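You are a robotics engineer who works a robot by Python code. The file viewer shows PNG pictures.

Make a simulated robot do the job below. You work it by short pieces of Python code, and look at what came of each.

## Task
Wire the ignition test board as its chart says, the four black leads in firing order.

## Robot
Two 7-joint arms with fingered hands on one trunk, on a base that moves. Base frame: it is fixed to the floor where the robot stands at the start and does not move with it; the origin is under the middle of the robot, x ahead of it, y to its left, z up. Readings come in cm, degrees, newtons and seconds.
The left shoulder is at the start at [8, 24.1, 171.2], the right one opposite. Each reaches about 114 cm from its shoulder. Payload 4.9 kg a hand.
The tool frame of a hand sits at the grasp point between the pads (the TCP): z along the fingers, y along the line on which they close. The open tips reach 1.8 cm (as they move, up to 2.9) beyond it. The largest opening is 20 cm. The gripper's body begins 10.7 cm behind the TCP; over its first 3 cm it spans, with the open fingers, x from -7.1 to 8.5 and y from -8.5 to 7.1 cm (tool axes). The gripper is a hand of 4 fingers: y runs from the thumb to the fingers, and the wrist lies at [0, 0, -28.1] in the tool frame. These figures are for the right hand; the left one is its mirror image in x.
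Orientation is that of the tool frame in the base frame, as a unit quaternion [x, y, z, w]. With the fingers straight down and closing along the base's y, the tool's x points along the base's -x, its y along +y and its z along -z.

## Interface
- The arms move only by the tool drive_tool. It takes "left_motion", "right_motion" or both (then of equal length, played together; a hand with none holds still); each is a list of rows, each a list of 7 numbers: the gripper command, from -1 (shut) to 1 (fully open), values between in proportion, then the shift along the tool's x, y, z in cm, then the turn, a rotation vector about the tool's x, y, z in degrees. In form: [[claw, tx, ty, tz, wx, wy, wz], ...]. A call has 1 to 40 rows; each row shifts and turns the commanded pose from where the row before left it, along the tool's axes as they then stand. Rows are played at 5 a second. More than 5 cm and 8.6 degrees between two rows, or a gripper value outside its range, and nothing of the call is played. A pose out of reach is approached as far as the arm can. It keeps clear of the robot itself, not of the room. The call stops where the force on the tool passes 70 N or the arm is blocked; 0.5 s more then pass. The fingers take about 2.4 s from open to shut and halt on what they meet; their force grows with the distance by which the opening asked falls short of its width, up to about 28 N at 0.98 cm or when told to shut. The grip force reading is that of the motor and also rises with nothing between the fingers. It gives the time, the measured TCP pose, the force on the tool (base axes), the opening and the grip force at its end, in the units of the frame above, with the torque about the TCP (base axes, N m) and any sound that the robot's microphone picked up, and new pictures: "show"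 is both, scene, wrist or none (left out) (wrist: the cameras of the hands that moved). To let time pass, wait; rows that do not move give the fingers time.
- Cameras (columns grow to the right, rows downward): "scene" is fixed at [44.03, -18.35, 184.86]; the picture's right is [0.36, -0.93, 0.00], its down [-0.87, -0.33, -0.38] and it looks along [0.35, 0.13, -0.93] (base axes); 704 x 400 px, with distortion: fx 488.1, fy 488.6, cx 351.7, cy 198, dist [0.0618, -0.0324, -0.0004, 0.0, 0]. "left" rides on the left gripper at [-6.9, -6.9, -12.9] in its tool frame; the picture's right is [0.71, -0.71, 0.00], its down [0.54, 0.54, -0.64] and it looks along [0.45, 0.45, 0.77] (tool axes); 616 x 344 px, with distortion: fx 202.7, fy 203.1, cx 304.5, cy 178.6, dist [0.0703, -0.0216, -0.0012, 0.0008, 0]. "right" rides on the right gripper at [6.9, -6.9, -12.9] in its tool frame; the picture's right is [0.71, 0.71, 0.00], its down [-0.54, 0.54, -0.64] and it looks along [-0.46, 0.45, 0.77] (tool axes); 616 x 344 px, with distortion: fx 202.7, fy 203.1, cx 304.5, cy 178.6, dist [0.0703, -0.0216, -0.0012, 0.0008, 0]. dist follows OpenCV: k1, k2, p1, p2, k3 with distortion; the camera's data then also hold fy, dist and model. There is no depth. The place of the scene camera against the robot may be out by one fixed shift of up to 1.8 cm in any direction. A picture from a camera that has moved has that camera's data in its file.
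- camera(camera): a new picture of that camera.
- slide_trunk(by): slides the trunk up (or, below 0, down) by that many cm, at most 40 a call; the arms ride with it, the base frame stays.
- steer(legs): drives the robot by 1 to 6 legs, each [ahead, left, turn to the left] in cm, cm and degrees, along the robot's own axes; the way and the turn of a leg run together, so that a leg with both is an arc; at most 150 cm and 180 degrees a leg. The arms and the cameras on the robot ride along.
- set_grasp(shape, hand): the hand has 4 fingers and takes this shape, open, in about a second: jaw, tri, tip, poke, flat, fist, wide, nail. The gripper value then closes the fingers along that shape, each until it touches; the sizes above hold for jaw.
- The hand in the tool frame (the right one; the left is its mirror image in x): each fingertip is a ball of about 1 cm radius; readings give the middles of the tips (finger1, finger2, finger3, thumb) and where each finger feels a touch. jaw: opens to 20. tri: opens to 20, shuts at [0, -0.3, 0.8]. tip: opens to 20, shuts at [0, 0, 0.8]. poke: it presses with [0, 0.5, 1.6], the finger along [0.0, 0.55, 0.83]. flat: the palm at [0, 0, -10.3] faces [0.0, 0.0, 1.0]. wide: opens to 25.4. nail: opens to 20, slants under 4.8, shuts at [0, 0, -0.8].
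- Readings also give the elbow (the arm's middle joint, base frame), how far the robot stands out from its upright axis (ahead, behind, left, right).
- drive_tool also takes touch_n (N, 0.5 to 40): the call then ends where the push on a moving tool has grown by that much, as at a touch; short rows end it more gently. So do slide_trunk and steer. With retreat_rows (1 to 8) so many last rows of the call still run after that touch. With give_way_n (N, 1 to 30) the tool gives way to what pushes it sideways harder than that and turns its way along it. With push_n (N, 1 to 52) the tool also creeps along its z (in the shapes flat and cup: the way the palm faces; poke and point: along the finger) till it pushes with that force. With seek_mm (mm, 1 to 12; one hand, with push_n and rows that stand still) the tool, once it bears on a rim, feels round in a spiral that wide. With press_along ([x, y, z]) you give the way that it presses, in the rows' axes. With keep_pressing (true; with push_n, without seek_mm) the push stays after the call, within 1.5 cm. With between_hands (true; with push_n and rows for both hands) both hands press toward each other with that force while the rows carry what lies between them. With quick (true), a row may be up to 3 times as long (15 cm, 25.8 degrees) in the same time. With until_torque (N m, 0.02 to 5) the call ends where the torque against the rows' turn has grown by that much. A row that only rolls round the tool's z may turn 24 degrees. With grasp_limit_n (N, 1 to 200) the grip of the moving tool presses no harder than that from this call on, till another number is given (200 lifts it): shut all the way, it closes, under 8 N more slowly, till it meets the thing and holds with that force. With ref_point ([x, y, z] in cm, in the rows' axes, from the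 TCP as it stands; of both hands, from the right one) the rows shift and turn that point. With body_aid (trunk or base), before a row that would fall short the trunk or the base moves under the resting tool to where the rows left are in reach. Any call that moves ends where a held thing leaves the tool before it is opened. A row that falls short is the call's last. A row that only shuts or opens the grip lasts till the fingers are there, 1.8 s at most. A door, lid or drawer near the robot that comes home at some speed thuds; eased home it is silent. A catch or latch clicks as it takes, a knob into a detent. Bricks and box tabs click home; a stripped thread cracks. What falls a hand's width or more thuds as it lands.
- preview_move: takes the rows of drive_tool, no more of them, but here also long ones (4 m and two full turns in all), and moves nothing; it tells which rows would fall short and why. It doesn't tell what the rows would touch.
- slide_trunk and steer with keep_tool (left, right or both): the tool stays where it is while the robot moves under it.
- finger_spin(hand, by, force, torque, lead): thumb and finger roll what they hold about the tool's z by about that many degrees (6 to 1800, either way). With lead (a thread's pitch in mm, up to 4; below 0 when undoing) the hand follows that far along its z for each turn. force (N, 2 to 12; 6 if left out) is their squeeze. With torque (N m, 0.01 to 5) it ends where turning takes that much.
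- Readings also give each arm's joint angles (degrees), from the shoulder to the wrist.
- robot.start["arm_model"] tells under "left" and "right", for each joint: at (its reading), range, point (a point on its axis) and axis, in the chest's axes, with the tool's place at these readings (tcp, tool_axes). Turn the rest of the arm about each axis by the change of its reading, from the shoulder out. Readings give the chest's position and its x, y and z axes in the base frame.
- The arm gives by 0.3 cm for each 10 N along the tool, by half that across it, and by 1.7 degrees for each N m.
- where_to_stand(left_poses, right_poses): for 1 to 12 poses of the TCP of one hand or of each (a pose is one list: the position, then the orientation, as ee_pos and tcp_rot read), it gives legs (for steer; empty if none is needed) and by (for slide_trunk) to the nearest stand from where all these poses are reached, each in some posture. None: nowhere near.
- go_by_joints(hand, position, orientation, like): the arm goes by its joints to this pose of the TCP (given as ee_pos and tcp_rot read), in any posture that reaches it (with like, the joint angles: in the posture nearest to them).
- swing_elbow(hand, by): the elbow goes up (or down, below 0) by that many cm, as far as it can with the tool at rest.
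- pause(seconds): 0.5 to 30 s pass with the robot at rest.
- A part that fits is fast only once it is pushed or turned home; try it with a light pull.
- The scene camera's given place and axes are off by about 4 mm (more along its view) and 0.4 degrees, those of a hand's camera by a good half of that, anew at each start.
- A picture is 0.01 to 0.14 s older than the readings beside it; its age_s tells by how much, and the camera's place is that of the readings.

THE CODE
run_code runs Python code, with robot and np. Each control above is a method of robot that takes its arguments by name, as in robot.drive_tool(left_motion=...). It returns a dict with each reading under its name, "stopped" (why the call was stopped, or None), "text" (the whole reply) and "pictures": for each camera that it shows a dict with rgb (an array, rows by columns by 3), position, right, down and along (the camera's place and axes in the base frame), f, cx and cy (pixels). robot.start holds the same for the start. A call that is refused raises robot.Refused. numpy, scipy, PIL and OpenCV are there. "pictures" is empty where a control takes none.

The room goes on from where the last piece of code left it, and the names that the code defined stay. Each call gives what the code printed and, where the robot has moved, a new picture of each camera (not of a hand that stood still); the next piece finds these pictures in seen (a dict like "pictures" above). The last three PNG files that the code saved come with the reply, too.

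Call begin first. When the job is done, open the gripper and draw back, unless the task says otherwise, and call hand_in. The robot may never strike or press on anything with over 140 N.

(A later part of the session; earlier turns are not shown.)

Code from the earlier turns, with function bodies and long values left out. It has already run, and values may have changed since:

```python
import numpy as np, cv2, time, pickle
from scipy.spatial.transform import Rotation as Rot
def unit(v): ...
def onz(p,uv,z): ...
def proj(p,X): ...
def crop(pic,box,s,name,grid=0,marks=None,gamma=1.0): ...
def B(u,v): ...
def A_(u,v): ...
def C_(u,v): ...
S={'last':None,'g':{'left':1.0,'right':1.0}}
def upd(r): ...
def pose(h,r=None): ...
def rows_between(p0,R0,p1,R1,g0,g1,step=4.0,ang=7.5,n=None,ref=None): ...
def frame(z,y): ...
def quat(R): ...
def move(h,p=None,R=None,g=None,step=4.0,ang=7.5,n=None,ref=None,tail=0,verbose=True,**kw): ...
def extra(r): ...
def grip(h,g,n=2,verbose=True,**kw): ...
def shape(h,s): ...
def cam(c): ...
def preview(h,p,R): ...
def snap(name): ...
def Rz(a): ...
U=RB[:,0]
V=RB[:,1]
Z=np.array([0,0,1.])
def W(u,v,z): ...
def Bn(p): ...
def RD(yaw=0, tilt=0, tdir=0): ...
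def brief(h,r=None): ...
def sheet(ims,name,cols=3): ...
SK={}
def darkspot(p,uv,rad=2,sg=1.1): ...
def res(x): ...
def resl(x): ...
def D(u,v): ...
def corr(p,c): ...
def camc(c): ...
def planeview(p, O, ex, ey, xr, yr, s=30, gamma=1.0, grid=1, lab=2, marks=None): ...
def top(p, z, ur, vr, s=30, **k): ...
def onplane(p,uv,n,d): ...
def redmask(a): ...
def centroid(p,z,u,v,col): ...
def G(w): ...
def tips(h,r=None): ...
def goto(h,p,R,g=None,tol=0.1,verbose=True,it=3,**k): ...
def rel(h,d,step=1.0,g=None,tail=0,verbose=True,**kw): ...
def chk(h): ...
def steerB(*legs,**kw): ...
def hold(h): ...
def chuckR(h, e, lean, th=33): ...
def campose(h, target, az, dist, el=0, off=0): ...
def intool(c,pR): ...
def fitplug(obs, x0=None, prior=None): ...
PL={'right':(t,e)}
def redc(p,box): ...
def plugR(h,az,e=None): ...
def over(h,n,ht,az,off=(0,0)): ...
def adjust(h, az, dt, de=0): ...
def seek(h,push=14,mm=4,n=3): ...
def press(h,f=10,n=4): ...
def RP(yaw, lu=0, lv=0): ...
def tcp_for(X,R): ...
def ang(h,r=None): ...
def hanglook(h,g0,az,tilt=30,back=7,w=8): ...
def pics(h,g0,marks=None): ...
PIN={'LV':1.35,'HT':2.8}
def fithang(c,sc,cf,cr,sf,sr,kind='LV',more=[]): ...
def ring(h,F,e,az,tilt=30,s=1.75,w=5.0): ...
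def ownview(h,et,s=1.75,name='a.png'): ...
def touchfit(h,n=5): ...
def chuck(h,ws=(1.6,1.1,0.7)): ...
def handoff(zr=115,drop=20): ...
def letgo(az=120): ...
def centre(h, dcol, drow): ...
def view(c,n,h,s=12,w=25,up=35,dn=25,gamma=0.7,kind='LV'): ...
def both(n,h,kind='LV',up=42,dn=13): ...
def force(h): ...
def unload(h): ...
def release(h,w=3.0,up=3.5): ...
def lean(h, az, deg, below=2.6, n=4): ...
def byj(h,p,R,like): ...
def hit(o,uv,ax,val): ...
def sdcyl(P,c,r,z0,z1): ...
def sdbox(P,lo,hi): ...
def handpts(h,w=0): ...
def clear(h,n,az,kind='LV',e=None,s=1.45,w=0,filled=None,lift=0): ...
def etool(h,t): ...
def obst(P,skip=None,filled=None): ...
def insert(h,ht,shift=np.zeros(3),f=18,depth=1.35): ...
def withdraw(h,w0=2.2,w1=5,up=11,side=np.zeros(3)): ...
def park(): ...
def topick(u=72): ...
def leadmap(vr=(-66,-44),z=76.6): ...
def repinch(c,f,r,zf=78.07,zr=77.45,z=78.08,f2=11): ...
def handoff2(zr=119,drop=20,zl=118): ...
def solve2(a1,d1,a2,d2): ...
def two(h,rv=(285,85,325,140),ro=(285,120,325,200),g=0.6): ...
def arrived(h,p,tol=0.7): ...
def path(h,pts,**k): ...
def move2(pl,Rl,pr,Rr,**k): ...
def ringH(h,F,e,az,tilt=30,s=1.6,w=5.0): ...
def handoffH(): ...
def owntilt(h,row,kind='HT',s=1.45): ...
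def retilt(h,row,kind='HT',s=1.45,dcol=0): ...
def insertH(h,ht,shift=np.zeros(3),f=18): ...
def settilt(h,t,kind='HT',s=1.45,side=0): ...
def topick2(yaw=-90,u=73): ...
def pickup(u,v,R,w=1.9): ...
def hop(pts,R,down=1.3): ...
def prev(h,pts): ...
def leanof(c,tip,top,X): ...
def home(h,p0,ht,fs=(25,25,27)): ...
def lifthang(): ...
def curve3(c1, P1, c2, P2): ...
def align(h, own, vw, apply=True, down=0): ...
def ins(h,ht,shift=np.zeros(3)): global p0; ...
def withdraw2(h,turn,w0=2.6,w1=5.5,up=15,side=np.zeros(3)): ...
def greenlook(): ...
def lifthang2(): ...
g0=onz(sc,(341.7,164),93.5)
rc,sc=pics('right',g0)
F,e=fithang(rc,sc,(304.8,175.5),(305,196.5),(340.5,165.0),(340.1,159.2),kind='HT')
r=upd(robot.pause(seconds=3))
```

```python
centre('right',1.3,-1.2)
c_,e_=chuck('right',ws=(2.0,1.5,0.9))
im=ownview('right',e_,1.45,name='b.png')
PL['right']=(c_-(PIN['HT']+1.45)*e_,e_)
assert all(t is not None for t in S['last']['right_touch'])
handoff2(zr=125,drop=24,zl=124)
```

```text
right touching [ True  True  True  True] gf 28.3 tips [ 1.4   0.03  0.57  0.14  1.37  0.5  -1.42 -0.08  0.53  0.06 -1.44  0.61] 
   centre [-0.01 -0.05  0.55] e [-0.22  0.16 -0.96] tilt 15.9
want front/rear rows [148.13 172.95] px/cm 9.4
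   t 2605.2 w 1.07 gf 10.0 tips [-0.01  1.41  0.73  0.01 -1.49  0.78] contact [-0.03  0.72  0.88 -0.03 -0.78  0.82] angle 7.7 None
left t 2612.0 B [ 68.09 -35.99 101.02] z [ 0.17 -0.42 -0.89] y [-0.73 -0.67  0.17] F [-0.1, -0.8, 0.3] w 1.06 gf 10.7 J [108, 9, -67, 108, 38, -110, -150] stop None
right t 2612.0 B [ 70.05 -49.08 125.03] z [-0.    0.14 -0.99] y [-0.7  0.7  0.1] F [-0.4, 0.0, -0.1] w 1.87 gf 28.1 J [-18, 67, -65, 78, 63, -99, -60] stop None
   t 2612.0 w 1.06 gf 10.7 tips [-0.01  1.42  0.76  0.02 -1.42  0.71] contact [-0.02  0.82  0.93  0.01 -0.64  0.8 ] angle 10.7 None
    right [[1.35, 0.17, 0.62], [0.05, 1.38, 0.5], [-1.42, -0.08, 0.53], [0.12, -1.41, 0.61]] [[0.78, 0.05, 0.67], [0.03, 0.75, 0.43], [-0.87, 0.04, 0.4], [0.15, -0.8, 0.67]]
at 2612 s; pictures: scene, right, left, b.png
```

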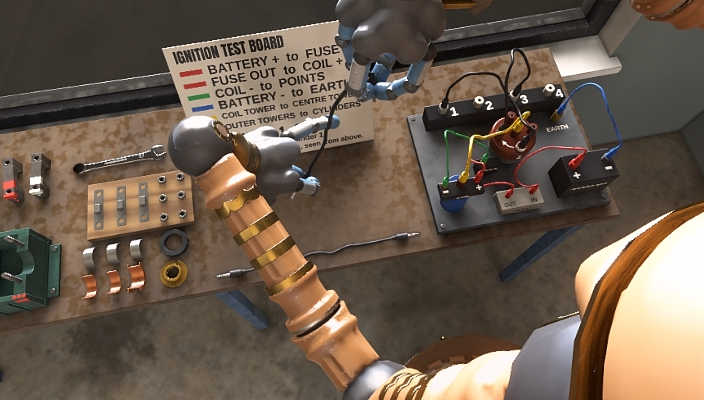

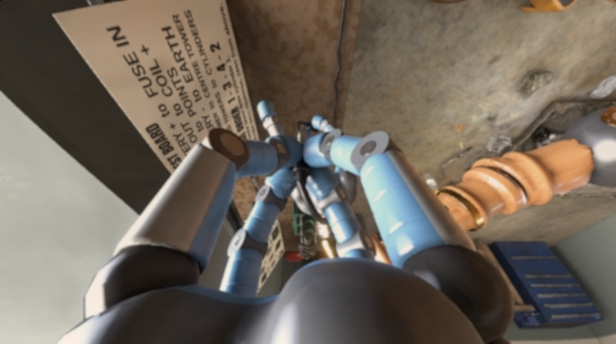

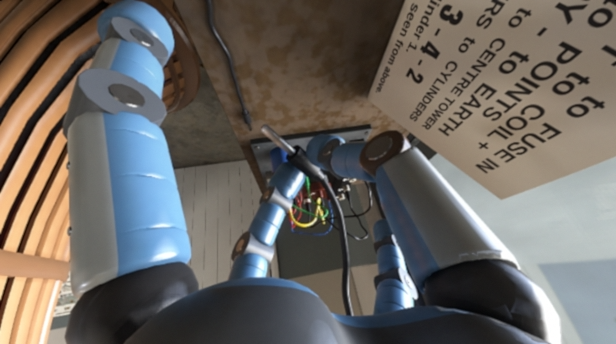

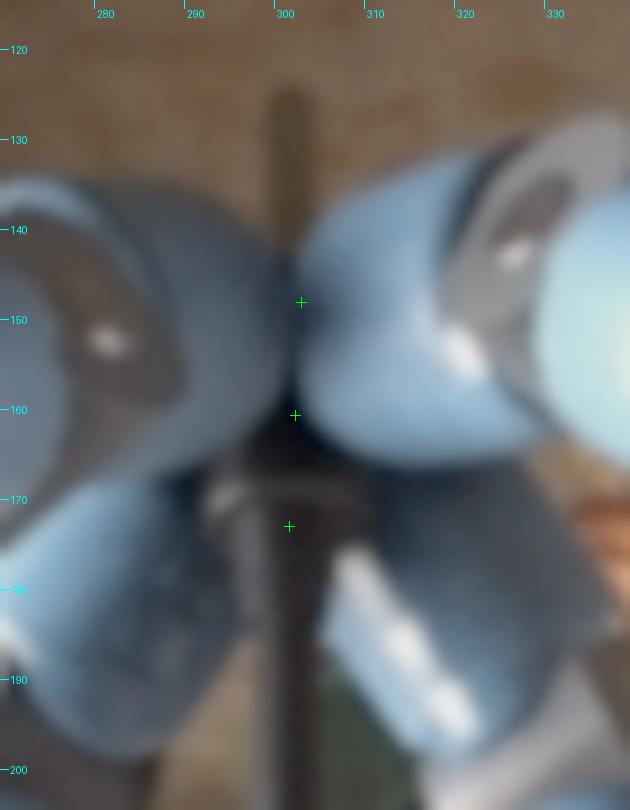

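```python
letgo()
g0=W(67.95,-38.55,99.5)
hanglook('left',g0,120,back=8.5)
r=upd(robot.pause(seconds=8))
lc,sc=pics('left',g0)
```

```text
left t 2624.8 B [ 65.11 -26.05 101.79] z [ 0.23 -0.41 -0.88] y [-0.3  -0.89  0.33] F [0.1, 0.9, 0.1] w 8.07 gf 0.1 J [92, 9, -37, 104, 36, -114, -134] stop None
    right [[1.35, 0.17, 0.62], [0.05, 1.38, 0.5], [-1.42, -0.08, 0.53], [0.12, -1.41, 0.61]] [[0.86, -0.03, 0.7], [-0.01, 0.74, 0.37], [-0.79, -0.04, 0.44], [0.13, -0.78, 0.74]]
left t 2626.6 B [ 63.48 -30.85 101.2 ] z [ 0.25 -0.44 -0.86] y [-0.31 -0.88  0.36] F [0.1, -0.2, -0.1] w 8.07 gf 0.1 J [101, 3, -44, 110, 35, -115, -134] stop None
at 2635 s; pictures: scene, left, a.png
```

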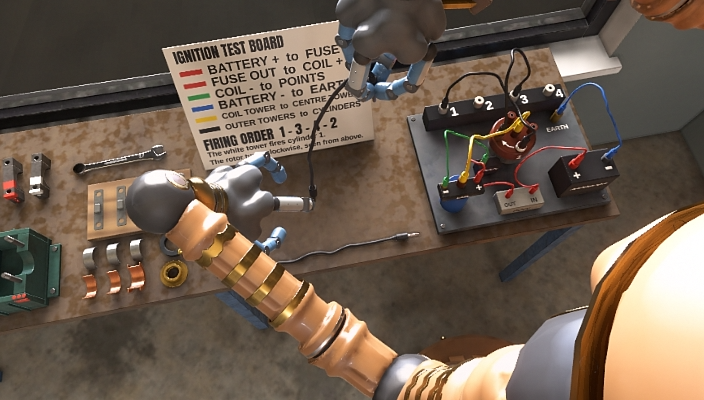

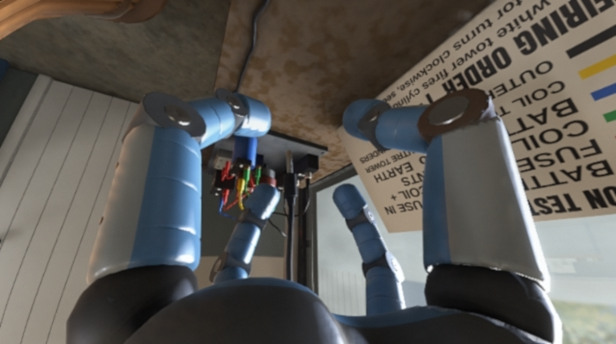

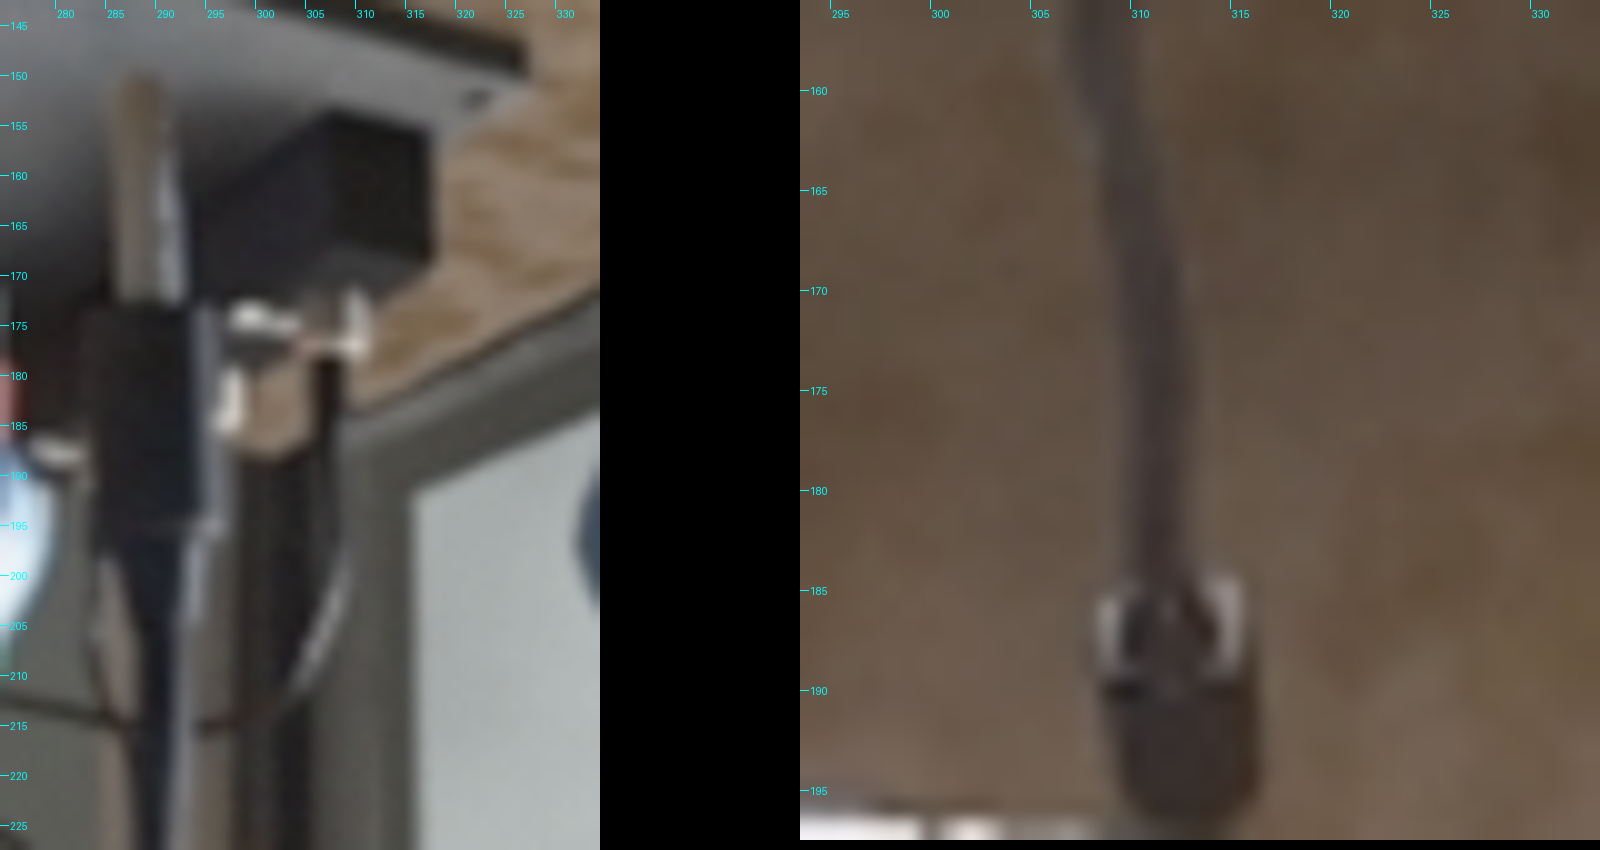

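```python
F,e=fithang(lc,sc,(289.5,172.8),(290.3,195.5),(313.0,193.6),(312.1,187.0),kind='HT')
lt=np.degrees(np.arcsin(-e@(Rz(125)@U)));print(lt)
im=ringH('left',F+0.5*(Rz(125)@U),e,125,tilt=29-lt,s=1.7)
```

```text
front [ 65.59 -38.01  98.78] e [ 0.07 -0.01  1.  ] [1.01 0.06 0.59 0.68 0.95 1.52 0.36 1.  ]
2.7912598354872404
rel [ 0.38  0.31 -0.87] 29.1
left t 2638.4 B [ 65.24 -37.4  101.33] z [ 0.25 -0.36 -0.9 ] y [-0.22 -0.92  0.31] F [-0.5, -0.2, 0.0] w 4.98 gf 0.0 J [90, -3, -40, 116, 26, -112, -127] stop None
want front/rear rows [146.59 176.6 ] px/cm 11.3
at 2640 s; pictures: scene, left, a.png
```

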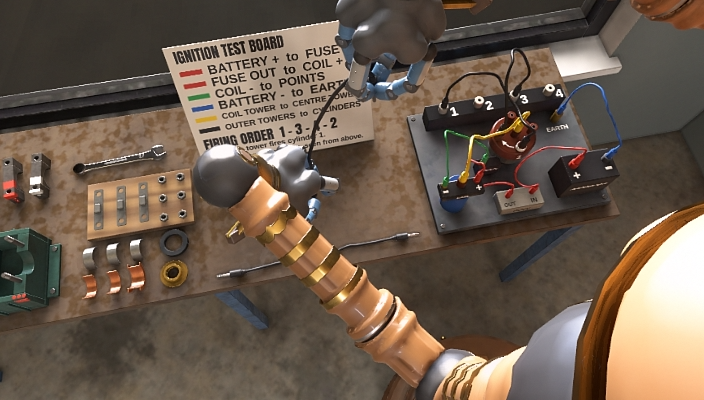

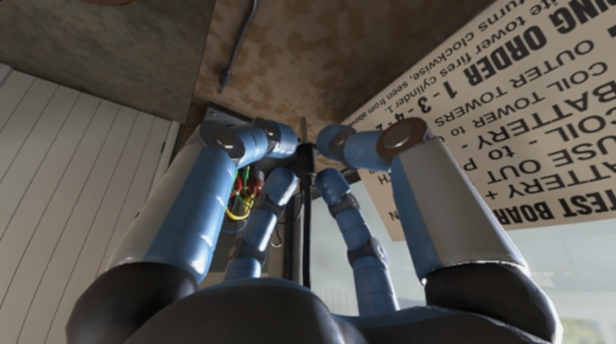

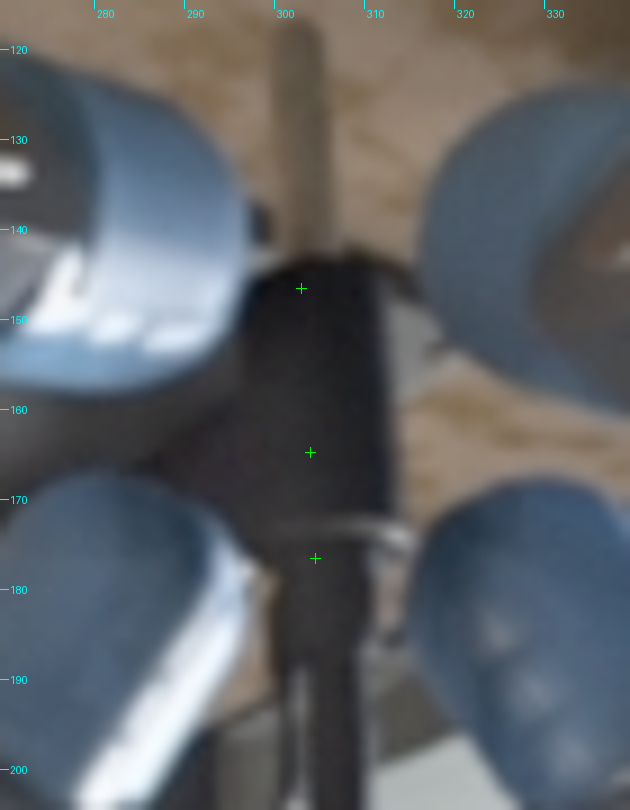

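```python
centre('left',-1.3,-0.8)
c_,e_=chuck('left',ws=(2.0,1.5,0.9))
PL['left']=(c_-(PIN['HT']+1.45)*e_,e_)
im=ownview('left',e_,1.45)
for t in (4,8,13):
    print(t,[(az,)+clear('left','tF',az,w=0.12,e=etool('left',t)) for az in (66,70,74,78,82)])
    print(t,[(az,)+clear('right','tF',az,w=0.12,e=etool('right',t)) for az in (-110,-105,-100,-80,-75)])
```

```text
left touching [ True  True  True  True] gf 28.1 tips [-1.41 -0.01  0.52 -0.15  1.39  0.4   1.43 -0.04  0.4   0.07 -1.39  0.46] 
   centre [ 0.01 -0.05  0.4 ] e [ 0.16  0.12 -0.98] tilt 11.6
want front/rear rows [151.61 175.96] px/cm 9.2
4 [(66, -0.35, 'plug ctr', 'f1.0'), (70, -0.19, 'plug ctr', 'f1.0'), (74, -0.0, 'plug ctr', 'f1.0'), (78, -0.03, 'plug tL', 'f2.1'), (82, -0.27, 'plug tL', 'f2.1')]
4 [(-110, -0.17, 'plug ctr', 'f0.0'), (-105, 0.1, 'plug ctr', 'f0.0'), (-100, 0.02, 'plug tL', 'f1.1'), (-80, 0.16, 'plug tL', 'f1.1'), (-75, 0.06, 'plug ctr', 'f1.0')]
8 [(66, -0.44, 'plug ctr', 'f1.1'), (70, -0.21, 'plug ctr', 'f1.1'), (74, -0.0, 'plug ctr', 'f1.0'), (78, -0.05, 'plug tL', 'f2.1'), (82, -0.36, 'plug tL', 'f2.1')]
8 [(-110, -0.12, 'plug ctr', 'f0.0'), (-105, 0.16, 'plug ctr', 'f0.0'), (-100, 0.17, 'plug tL', 'f1.1'), (-80, 0.28, 'plug ctr', 'f1.0'), (-75, 0.06, 'plug ctr', 'f1.0')]
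13 [(66, -0.47, 'plug ctr', 'f1.1'), (70, -0.29, 'plug ctr', 'f1.1'), (74, -0.09, 'plug ctr', 'f1.1'), (78, 0.01, 'plug tL', 'f2.1'), (82, -0.33, 'plug tL', 'f2.1')]
13 [(-110, -0.06, 'plug ctr', 'f0.0'), (-105, 0.23, 'plug ctr', 'f0.0'), (-100, 0.4, 'plug tL', 'f1.1'), (-80, 0.24, 'plug ctr', 'f1.0'), (-75, -0.01, 'plug ctr', 'f1.1')]
at 2647 s; pictures: scene, left, a.png
```

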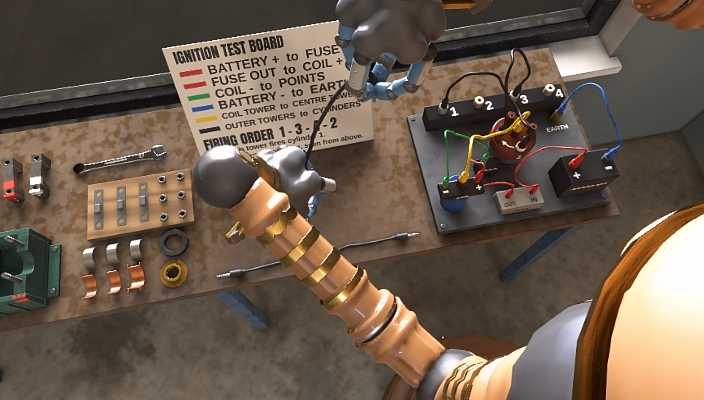

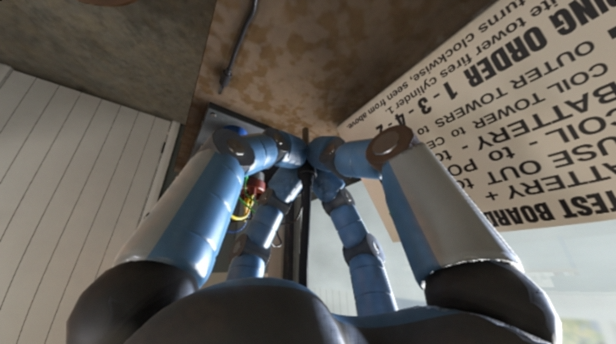

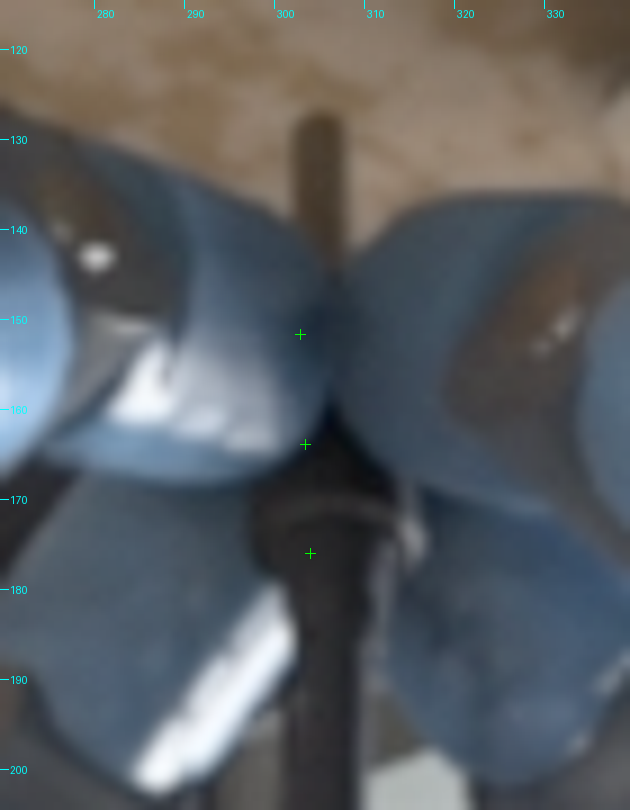

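```python
settilt('left',11)
pL,RL=over('left','tF',1.0,76);print(Bn(pL))
pv,Rv=campose('right',SK['tF'],-152,33,23,22);print(Bn(pv))
r=move2(W(70,-52,115),chuckR('left',Z,Rz(100)@U,12),W(66,-75,122),chuckR('right',Z,Rz(-110)@U,15),step=2);chk('left');chk('right')
r=move2(W(75,-72,116),RL,W(62,-94,118),chuckR('right',Z,Rz(-125)@U,25),step=2);chk('left');chk('right')
r=move2(pL+W(0,-1,20),RL,W(63,-103,114),chuckR('right',Z,Rz(-140)@U,35),step=2);chk('left');chk('right')
lc=camc('left');sc=camc('scene');rc=camc('right')
sheet([crop(lc,(240,0,400,135),6,None,grid=10,marks=proj(lc,[SK['tF']])),crop(sc,(440,30,560,165),6,None,grid=10)],'a.png',2)
```

```text
[ 80.66 -84.61  94.64]
[ 68.11 -91.35 100.8 ]
left t 2655.8 B [ 70.06 -52.15 115.15] z [ 0.04 -0.21 -0.98] y [-0.57 -0.81  0.15] F [0.2, -0.1, -0.1] w 2.33 gf 28.1 J [-95, -48, 90, 125, 61, -102, -77] stop None
right t 2655.8 B [ 66.07 -75.24 121.91] z [ 0.09  0.24 -0.97] y [-0.44  0.88  0.18] F [-0.3, 0.9, -0.1] w 1.87 gf 27.5 J [22, 54, -76, 116, 60, -99, -45] stop None
    left [[-1.41, -0.01, 0.52], [-0.02, 1.4, 0.32], [1.43, -0.04, 0.4], [0.07, -1.39, 0.46]] [[-0.83, 0.04, 0.57], [0.04, 0.79, 0.27], [0.78, 0.01, 0.3], [0.01, -0.7, 0.57]]
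    right [[1.35, 0.17, 0.62], [0.05, 1.38, 0.5], [-1.42, -0.08, 0.53], [0.12, -1.41, 0.61]] [[0.78, -0.01, 0.71], [0.02, 0.68, 0.42], [-0.84, -0.12, 0.41], [0.14, -0.83, 0.74]]
left t 2657.0 B [ 71.54 -58.36 115.33] z [ 0.01 -0.2  -0.98] y [-0.67 -0.72  0.14] F [-0.1, 0.4, 0.3] w 2.33 gf 28.0 J [-106, -51, 91, 121, 62, -100, -76] stop None
right t 2657.0 B [ 64.7  -82.03 120.67] z [ 0.15  0.28 -0.95] y [-0.35  0.91  0.22] F [0.2, 0.3, -0.2] w 1.87 gf 27.8 J [36, 50, -80, 123, 58, -98, -46] stop None
   >> left hand out of reach, approached as far as the arm can: row 4 (row 4: joint 1 at its end (1 is at the shoulder); short by 1.0 cm and 1.0 degrees)
Traceback (most recent call last):
  File "code298", line 5, in <module>
    r=move2(W(75,-72,116),RL,W(62,-94,118),chuckR('right',Z,Rz(-125)@U,25),step=2);chk('left');chk('right')
  File "code189", line 8, in move2
    if pl is not None:arrived('left',pl)
                      ~~~~~~~^^^^^^^^^^^
  File "code189", line 2, in arrived
    d=np.linalg.norm(pose(h)[0]-np.array(p));assert d<tol,('not arrived',h,round(d,2),Bn(pose(h)[0]))
                                                    ^^^^^
AssertionError: ('not arrived', 'left', np.float64(14.09), array([ 71.54, -58.36, 115.33]))
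at 2657 s; pictures: scene, right, left
```

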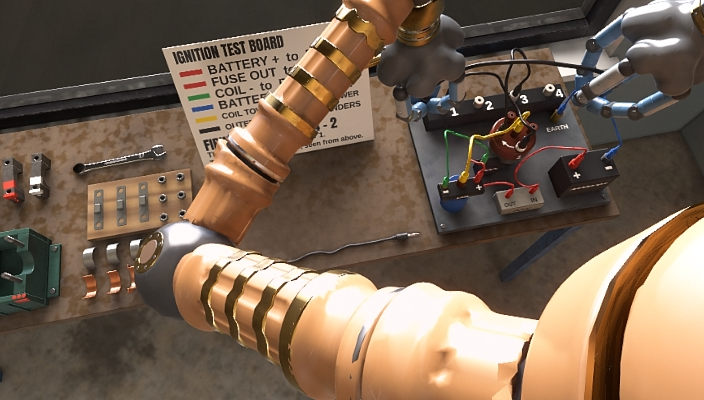

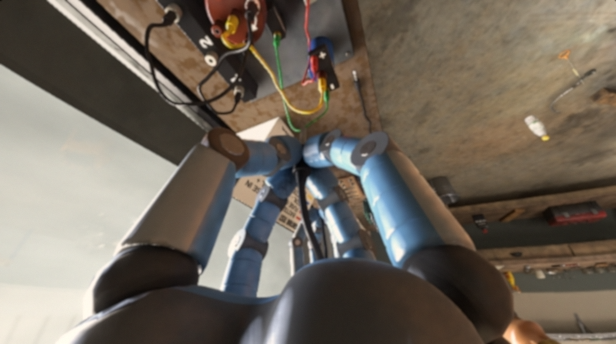

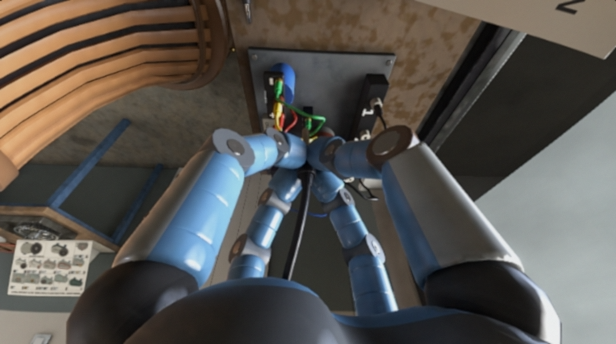

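```python
r=move2(W(66,-42,106),chuckR('left',Z,Rz(115)@U,20),W(68,-60,122),chuckR('right',Z,Rz(-95)@U,15),step=2);chk('left');chk('right')
print(Bn(S['last']['left_elbow']))
```

```text
left t 2660.2 B [ 66.1  -42.07 105.85] z [ 0.14 -0.31 -0.94] y [-0.36 -0.9   0.24] F [0.1, 0.3, 0.4] w 2.2 gf 28.1 J [-67, -45, 74, 122, 58, -87, -86] stop None
right t 2660.2 B [ 67.76 -60.06 121.9 ] z [ 0.02  0.26 -0.97] y [-0.65  0.74  0.19] F [-0.1, 0.3, -0.3] w 1.87 gf 27.9 J [2, 60, -73, 99, 64, -94, -54] stop None
    left [[-1.41, -0.01, 0.52], [-0.02, 1.4, 0.32], [1.43, -0.04, 0.4], [0.01, -1.38, 0.43]] [[-0.8, -0.01, 0.63], [-0.04, 0.79, 0.31], [0.84, -0.04, 0.27], [-0.04, -0.72, 0.43]]
    right [[1.35, 0.17, 0.62], [0.05, 1.38, 0.5], [-1.42, -0.08, 0.53], [0.12, -1.41, 0.61]] [[0.77, -0.08, 0.65], [0.02, 0.61, 0.36], [-0.74, -0.2, 0.43], [0.1, -0.78, 0.74]]
[ 22.47 -20.13 126.69]
at 2660 s; pictures: scene, right, left
```

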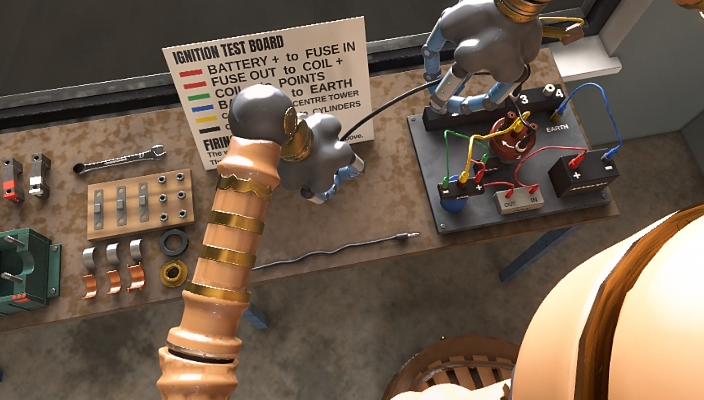

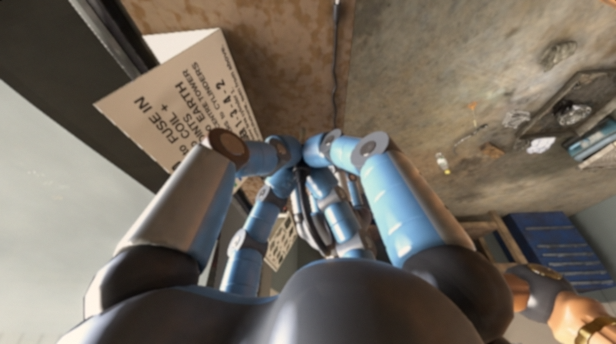

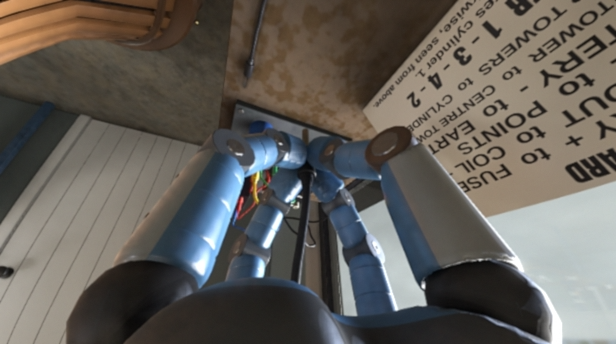

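```python
AM=robot.start['arm_model']['left'];print(AM.keys() if isinstance(AM,dict) else AM)
for i in range(3):
    r=upd(robot.swing_elbow(hand='left',by=-4));brief('left');print(Bn(r['left_elbow']),r['stopped'])
    if abs(r['left_joint angles'][1])<15:break
```

```text
dict_keys(['at', 'range', 'point', 'axis', 'slides', 'tcp', 'tool_axes'])
left t 2661.4 B [ 66.06 -41.94 105.85] z [ 0.14 -0.31 -0.94] y [-0.36 -0.9   0.24] F [-0.4, 0.0, 0.9] w 2.2 gf 28.3 J [-63, -36, 78, 122, 53, -95, -91] stop None
[ 22.06 -25.57 122.06] None
left t 2662.7 B [ 66.07 -41.94 105.85] z [ 0.14 -0.31 -0.94] y [-0.36 -0.9   0.24] F [0.4, 0.2, -0.9] w 2.21 gf 28.3 J [-60, -27, 81, 122, 47, -103, -98] stop None
[ 22.38 -31.71 118.39] None
left t 2664.2 B [ 66.1  -41.92 105.88] z [ 0.14 -0.31 -0.94] y [-0.36 -0.9   0.24] F [-0.6, 0.1, 0.0] w 2.21 gf 28.7 J [-57, -12, 87, 122, 35, -113, -111] stop None
[ 25.03 -41.25 114.7 ] None
at 2664 s; pictures: scene
```

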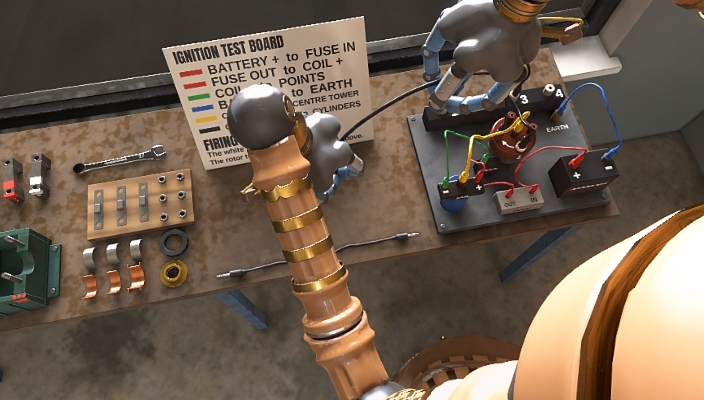

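```python
print(AM['range'])
def fk(h,q):
    A=robot.start['arm_model'][h];p=np.array(A['tcp'],float);R=np.array(A['tool_axes'],float).T
    for i in range(6,-1,-1):
        Q=Rot.from_rotvec(unit(np.array(A['axis'][i],float))*np.radians(q[i]-A['at'][i])).as_matrix();c=np.array(A['point'][i],float)
        p=c+Q@(p-c);R=Q@R
    C=np.array(S['last']['chest axes'],float).T;return np.array(S['last']['chest position'])+C@p,C@R
r=move2(W(70,-52,111),chuckR('left',Z,Rz(100)@U,12),W(66,-74,121),chuckR('right',Z,Rz(-105)@U,15),step=2);chk('left');chk('right')
for i in range(4):
    if abs(S['last']['left_joint angles'][1])<14:break
    r=upd(robot.swing_elbow(hand='left',by=-3));brief('left');print(Bn(r['left_elbow']),r['stopped'])
q=np.array(S['last']['left_joint angles'],float);print(Bn(fk('left',q)[0]))
q2=q.copy();q2[0]+=180;q2[1]*=-1;q2[2]-=180;print(q2)
for t in np.linspace(0,1,7):print(Bn(fk('left',q+(q2-q)*t)[0]))
```

```text
[[-107.0, 107.0], [-66.0, 124.0], [-147.0, 147.0], [2.0, 147.0], [-164.0, 164.0], [-115.0, 115.0], [-172.0, 172.0]]
left t 2666.4 B [ 69.99 -51.96 110.96] z [ 0.04 -0.2  -0.98] y [-0.58 -0.8   0.14] F [-0.1, 0.1, -0.6] w 2.2 gf 27.8 J [-93, -43, 87, 122, 55, -102, -82] stop None
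right t 2666.4 B [ 65.89 -73.91 121.07] z [ 0.07  0.25 -0.97] y [-0.51  0.84  0.18] F [0.4, 0.3, 0.0] w 1.87 gf 27.8 J [21, 55, -77, 114, 61, -98, -49] stop None
    left [[-1.41, -0.01, 0.52], [-0.02, 1.4, 0.32], [1.43, -0.04, 0.4], [0.01, -1.39, 0.41]] [[-0.71, 0.01, 0.69], [-0.03, 0.77, 0.41], [0.8, -0.01, 0.28], [-0.07, -0.67, 0.51]]
    right [[1.35, 0.17, 0.62], [0.01, 1.45, 0.45], [-1.42, -0.08, 0.53], [0.12, -1.41, 0.61]] [[0.67, 0.05, 0.75], [-0.01, 0.71, 0.42], [-0.8, -0.08, 0.4], [0.17, -0.8, 0.64]]
left t 2667.5 B [ 70.02 -51.99 110.94] z [ 0.04 -0.21 -0.98] y [-0.58 -0.8   0.15] F [-0.4, 0.2, -0.1] w 2.21 gf 27.7 J [-92, -37, 91, 122, 51, -106, -86] stop None
[ 35.56 -26.38 123.17] None
left t 2668.7 B [ 69.98 -51.89 110.97] z [ 0.04 -0.2  -0.98] y [-0.58 -0.8   0.14] F [-0.4, -0.1, 0.3] w 2.23 gf 27.7 J [-93, -29, 97, 122, 45, -113, -92] stop None
[ 34.7  -31.16 120.03] None
left t 2669.6 B [ 69.97 -51.9  110.98] z [ 0.04 -0.2  -0.98] y [-0.58 -0.8   0.14] F [0.2, -1.1, 0.5] w 2.23 gf 27.6 J [-94, -27, 99, 122, 43, -115, -94] stop None
[ 34.44 -32.38 119.34] None
left t 2670.4 B [ 69.98 -51.93 110.98] z [ 0.04 -0.2  -0.98] y [-0.58 -0.8   0.14] F [-1.0, -0.4, 0.0] w 2.23 gf 27.7 J [-94, -27, 99, 122, 43, -115, -94] stop None
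[ 34.44 -32.38 119.34] None
[ 69.54 -51.84 111.28]
[  85.3   27.7  -80.5  122.6   43.5 -115.1  -94.2]
[ 69.54 -51.84 111.28]
[ 58.88 -57.93 103.39]
[ 56.99 -68.23 104.43]
[ 62.6  -74.28 110.69]
[ 69.69 -72.66 116.49]
[ 73.26 -64.4  117.14]
[ 69.55 -51.85 111.28]
at 2670 s; pictures: scene, right, left
```

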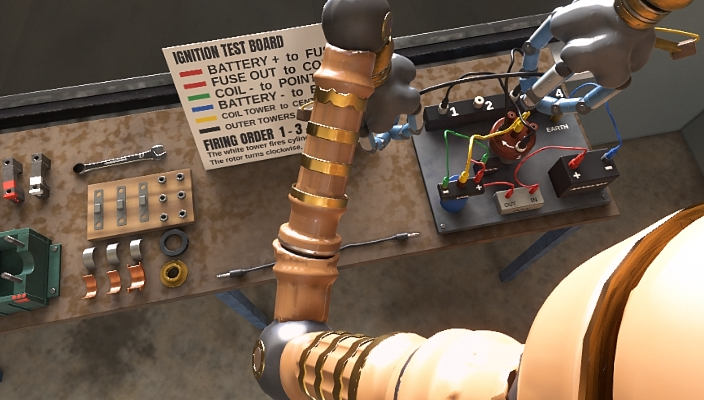

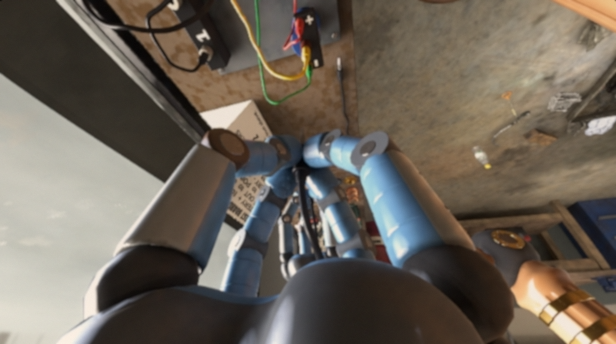

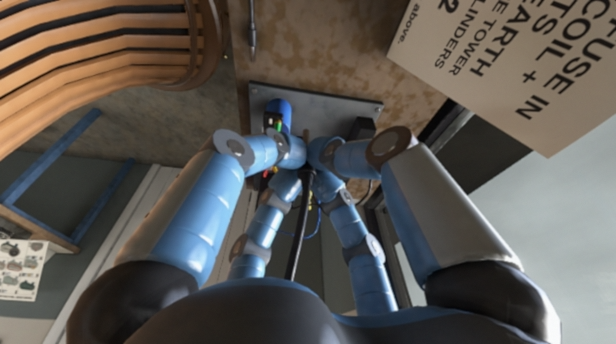

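```python
r=move2(W(67,-42,107),chuckR('left',Z,Rz(122)@U,30),W(68,-62,122),chuckR('right',Z,Rz(-95)@U,15),step=2);chk('left');chk('right')
for i in range(6):
    j2=S['last']['left_joint angles'][1]
    if abs(j2)<9:break
    r=upd(robot.swing_elbow(hand='left',by=-4 if abs(j2)>22 else -1.5));brief('left');print(Bn(r['left_elbow']),r['stopped'])
q=np.array(S['last']['left_joint angles'],float)
q2=q.copy();q2[0]=88;q2[1]=10;q2[2]=q[0]+q[2]-88;print(q2)
for t in np.linspace(0,1,7):p_,R_=fk('left',q+(q2-q)*t);print(Bn(p_),Bn(R_[:,2]))
```

```text
left t 2673.5 B [ 67.14 -42.22 107.09] z [ 0.26 -0.42 -0.87] y [-0.28 -0.89  0.35] F [-0.2, -0.4, 0.4] w 2.23 gf 28.5 J [-54, -30, 77, 122, 56, -92, -94] stop None
right t 2673.5 B [ 67.97 -61.95 122.04] z [ 0.02  0.26 -0.97] y [-0.64  0.74  0.18] F [0.5, 0.2, 0.5] w 1.87 gf 27.5 J [4, 60, -73, 100, 64, -94, -55] stop None
    left [[-1.41, -0.01, 0.52], [-0.02, 1.4, 0.32], [1.43, -0.04, 0.4], [0.01, -1.39, 0.41]] [[-0.74, 0.01, 0.48], [0.01, 0.8, 0.3], [0.81, 0.06, 0.39], [-0.01, -0.73, 0.53]]
    right [[1.35, 0.17, 0.62], [0.01, 1.45, 0.45], [-1.42, -0.08, 0.53], [0.12, -1.41, 0.61]] [[0.68, -0.04, 0.73], [0.02, 0.69, 0.41], [-0.8, -0.06, 0.42], [0.11, -0.78, 0.67]]
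left t 2674.8 B [ 67.14 -42.16 107.08] z [ 0.26 -0.42 -0.87] y [-0.28 -0.89  0.35] F [0.8, -0.4, 0.4] w 2.23 gf 28.3 J [-49, -18, 80, 122, 48, -103, -102] stop None
[ 21.12 -38.05 115.83] None
left t 2675.9 B [ 67.08 -41.92 107.04] z [ 0.26 -0.42 -0.87] y [-0.28 -0.89  0.35] F [-0.4, 0.0, -0.7] w 2.23 gf 28.1 J [-45, -12, 81, 122, 44, -107, -107] stop None
[ 23.02 -41.84 115.17] None
left t 2676.8 B [ 67.09 -41.91 107.04] z [ 0.26 -0.42 -0.87] y [-0.28 -0.89  0.35] F [-0.1, -0.4, 0.0] w 2.23 gf 28.7 J [-43, -9, 81, 122, 42, -109, -109] stop None
[ 23.72 -43.74 114.58] None
left t 2677.8 B [ 67.11 -41.91 107.06] z [ 0.26 -0.42 -0.87] y [-0.28 -0.89  0.35] F [0.7, -0.2, -0.5] w 2.24 gf 28.2 J [-41, -7, 81, 122, 40, -111, -111] stop None
[ 24.7  -45.04 114.05] None
[  88.    10.   -48.9  122.1   40.4 -111.4 -111.2]
[ 66.79 -42.   107.18] [ 0.27 -0.42 -0.87]
[ 67.24 -45.16 107.06] [ 0.28 -0.48 -0.84]
[ 69.2  -47.04 108.56] [ 0.31 -0.51 -0.81]
[ 71.64 -47.13 110.85] [ 0.35 -0.51 -0.79]
[ 73.5  -45.49 112.97] [ 0.38 -0.48 -0.79]
[ 74.01 -42.66 113.98] [ 0.39 -0.43 -0.81]
[ 72.66 -39.37 113.28] [ 0.37 -0.37 -0.85]
at 2678 s; pictures: scene, right, left
```

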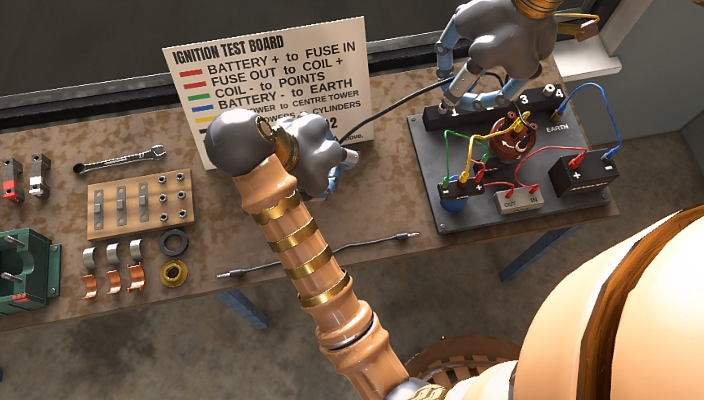

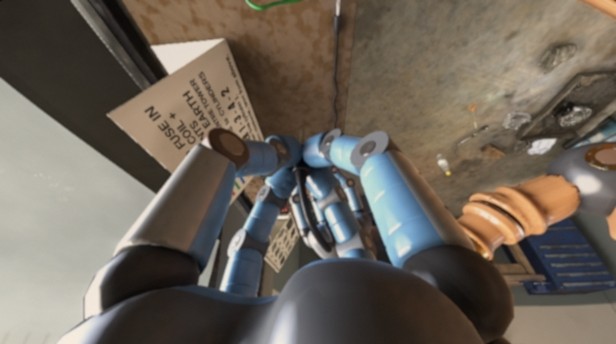

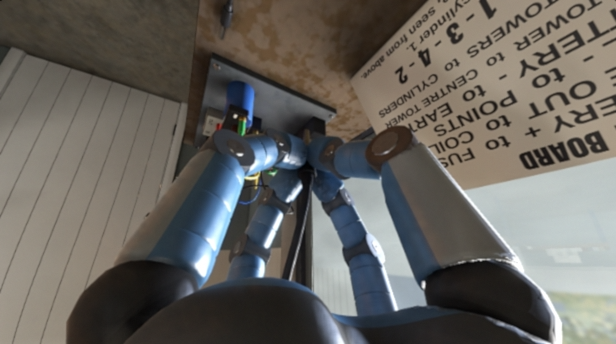

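```python
q2=np.array([80,13,-48,121,40,-108,-108.]);p_,R_=fk('left',q2)
for t in np.linspace(0,1,5):print(Bn(fk('left',q+(q2-q)*t)[0]))
byj('left',p_,R_,q2.tolist());chk('left');chk('right')
r=upd(robot.swing_elbow(hand='left',by=3));brief('left')
```

```text
[ 66.79 -42.   107.18]
[ 69.21 -47.81 108.05]
[ 73.81 -49.73 111.95]
[ 77.   -47.54 115.2 ]
[ 76.36 -42.97 114.54]
left t 2685.7 B [ 76.43 -42.99 114.59] z [ 0.38 -0.38 -0.85] y [-0.38 -0.9   0.23] F [0.1, 0.4, 0.0] w 2.28 gf 28.1 J [84, 13, -52, 121, 41, -107, -107] stop None
    left [[-1.42, -0.04, 0.59], [-0.02, 1.4, 0.32], [1.43, -0.04, 0.4], [0.01, -1.39, 0.41]] [[-0.77, -0.11, 0.47], [0.01, 0.72, 0.26], [0.76, -0.01, 0.47], [0.02, -0.74, 0.61]]
    right [[1.35, 0.17, 0.62], [-0.06, 1.26, 0.41], [-1.42, -0.08, 0.53], [0.12, -1.41, 0.61]] [[0.76, 0.03, 0.72], [-0.01, 0.67, 0.38], [-0.75, -0.16, 0.39], [0.14, -0.79, 0.76]]
left t 2687.0 B [ 76.35 -42.91 114.5 ] z [ 0.38 -0.37 -0.85] y [-0.37 -0.9   0.23] F [0.9, 0.5, 0.7] w 2.28 gf 28.5 J [101, 25, -77, 121, 50, -97, -96] stop None
at 2687 s; pictures: scene, left
```

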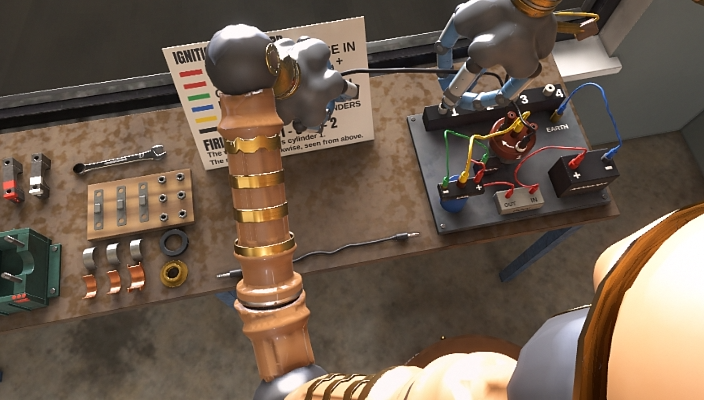

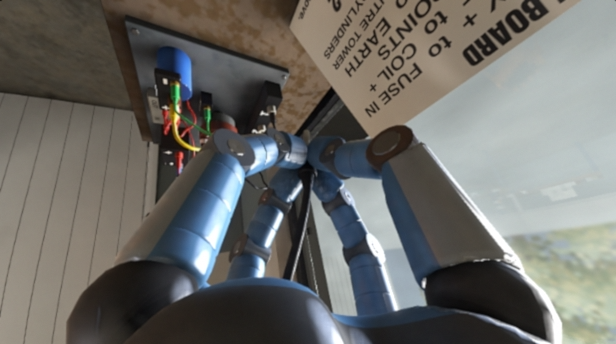

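```python
r=move2(W(73,-54,116),chuckR('left',Z,Rz(100)@U,14),W(66,-76,122),chuckR('right',Z,Rz(-110)@U,15),step=2);chk('left');chk('right')
r=move2(W(76,-72,116),RL,W(62,-94,118),chuckR('right',Z,Rz(-125)@U,25),step=2);chk('left');chk('right')
r=move2(pL+W(0,-1,20),RL,W(63,-103,114),chuckR('right',Z,Rz(-140)@U,35),step=2);chk('left');chk('right')
lc=camc('left');sc=camc('scene');rc=camc('right')
sheet([crop(lc,(240,0,400,135),6,None,grid=10,marks=proj(lc,[SK['tF']])),crop(sc,(440,30,560,165),6,None,grid=10)],'a.png',2)
```

```text
left t 2689.8 B [ 72.85 -54.02 116.02] z [ 0.04 -0.24 -0.97] y [-0.58 -0.79  0.17] F [0.4, 0.1, 0.0] w 2.28 gf 28.0 J [79, 49, -85, 121, 63, -100, -77] stop None
right t 2689.8 B [ 66.1  -76.07 121.98] z [ 0.09  0.24 -0.97] y [-0.43  0.88  0.18] F [-0.1, 0.4, 0.3] w 1.91 gf 28.0 J [23, 55, -76, 116, 61, -100, -45] stop None
    left [[-1.42, -0.04, 0.59], [-0.02, 1.4, 0.32], [1.43, -0.04, 0.4], [0.01, -1.39, 0.41]] [[-0.67, 0.05, 0.53], [0.11, 0.74, 0.36], [0.8, -0.03, 0.39], [0.06, -0.82, 0.49]]
    right [[1.35, 0.17, 0.62], [-0.03, 1.29, 0.35], [-1.41, -0.16, 0.56], [0.01, -1.57, 0.69]] [[0.67, -0.05, 0.66], [-0.02, 0.73, 0.39], [-0.82, -0.04, 0.39], [0.0, -0.78, 0.55]]
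left t 2693.2 B [ 76.14 -72.1  115.93] z [-0.04 -0.18 -0.98] y [-0.85 -0.51  0.13] F [0.3, -0.2, -1.1] w 2.28 gf 28.2 J [50, 55, -81, 109, 65, -98, -83] stop None
right t 2693.2 B [ 61.88 -94.28 117.98] z [ 0.24  0.35 -0.91] y [-0.21  0.93  0.3 ] F [0.2, 0.4, -0.3] w 1.88 gf 27.6 J [63, 43, -88, 130, 56, -94, -55] stop None
    left [[-1.2, 0.0, 0.53], [-0.02, 1.4, 0.32], [1.43, -0.04, 0.4], [0.01, -1.39, 0.41]] [[-0.77, 0.03, 0.51], [-0.05, 0.7, 0.28], [0.86, 0.05, 0.33], [0.01, -0.87, 0.49]]
    right [[1.37, 0.01, 0.61], [-0.03, 1.29, 0.35], [-1.41, -0.16, 0.56], [0.01, -1.57, 0.69]] [[0.76, -0.01, 0.73], [0.03, 0.73, 0.41], [-0.81, -0.14, 0.37], [-0.02, -0.81, 0.56]]
left t 2696.3 B [ 80.72 -85.56 114.77] z [-0.05 -0.18 -0.98] y [-0.85 -0.51  0.13] F [0.0, -0.2, -0.2] w 2.28 gf 27.8 J [29, 58, -76, 91, 64, -93, -80] stop None
right t 2696.3 B [  63.15 -102.89  113.83] z [ 0.43  0.37 -0.82] y [-0.01  0.91  0.41] F [0.2, 0.1, 0.3] w 1.88 gf 28.0 J [87, 36, -99, 128, 50, -82, -61] stop None
    left [[-1.2, 0.0, 0.53], [-0.16, 1.49, 0.42], [1.43, -0.04, 0.4], [0.01, -1.39, 0.41]] [[-0.74, -0.06, 0.47], [-0.05, 0.73, 0.39], [0.82, 0.01, 0.4], [0.0, -0.77, 0.56]]
    right [[1.37, 0.01, 0.61], [-0.03, 1.29, 0.35], [-1.41, -0.16, 0.56], [0.01, -1.57, 0.69]] [[0.7, 0.01, 0.73], [0.0, 0.64, 0.37], [-0.82, -0.1, 0.47], [-0.01, -0.82, 0.62]]
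at 2697 s; pictures: scene, right, left, a.png
```

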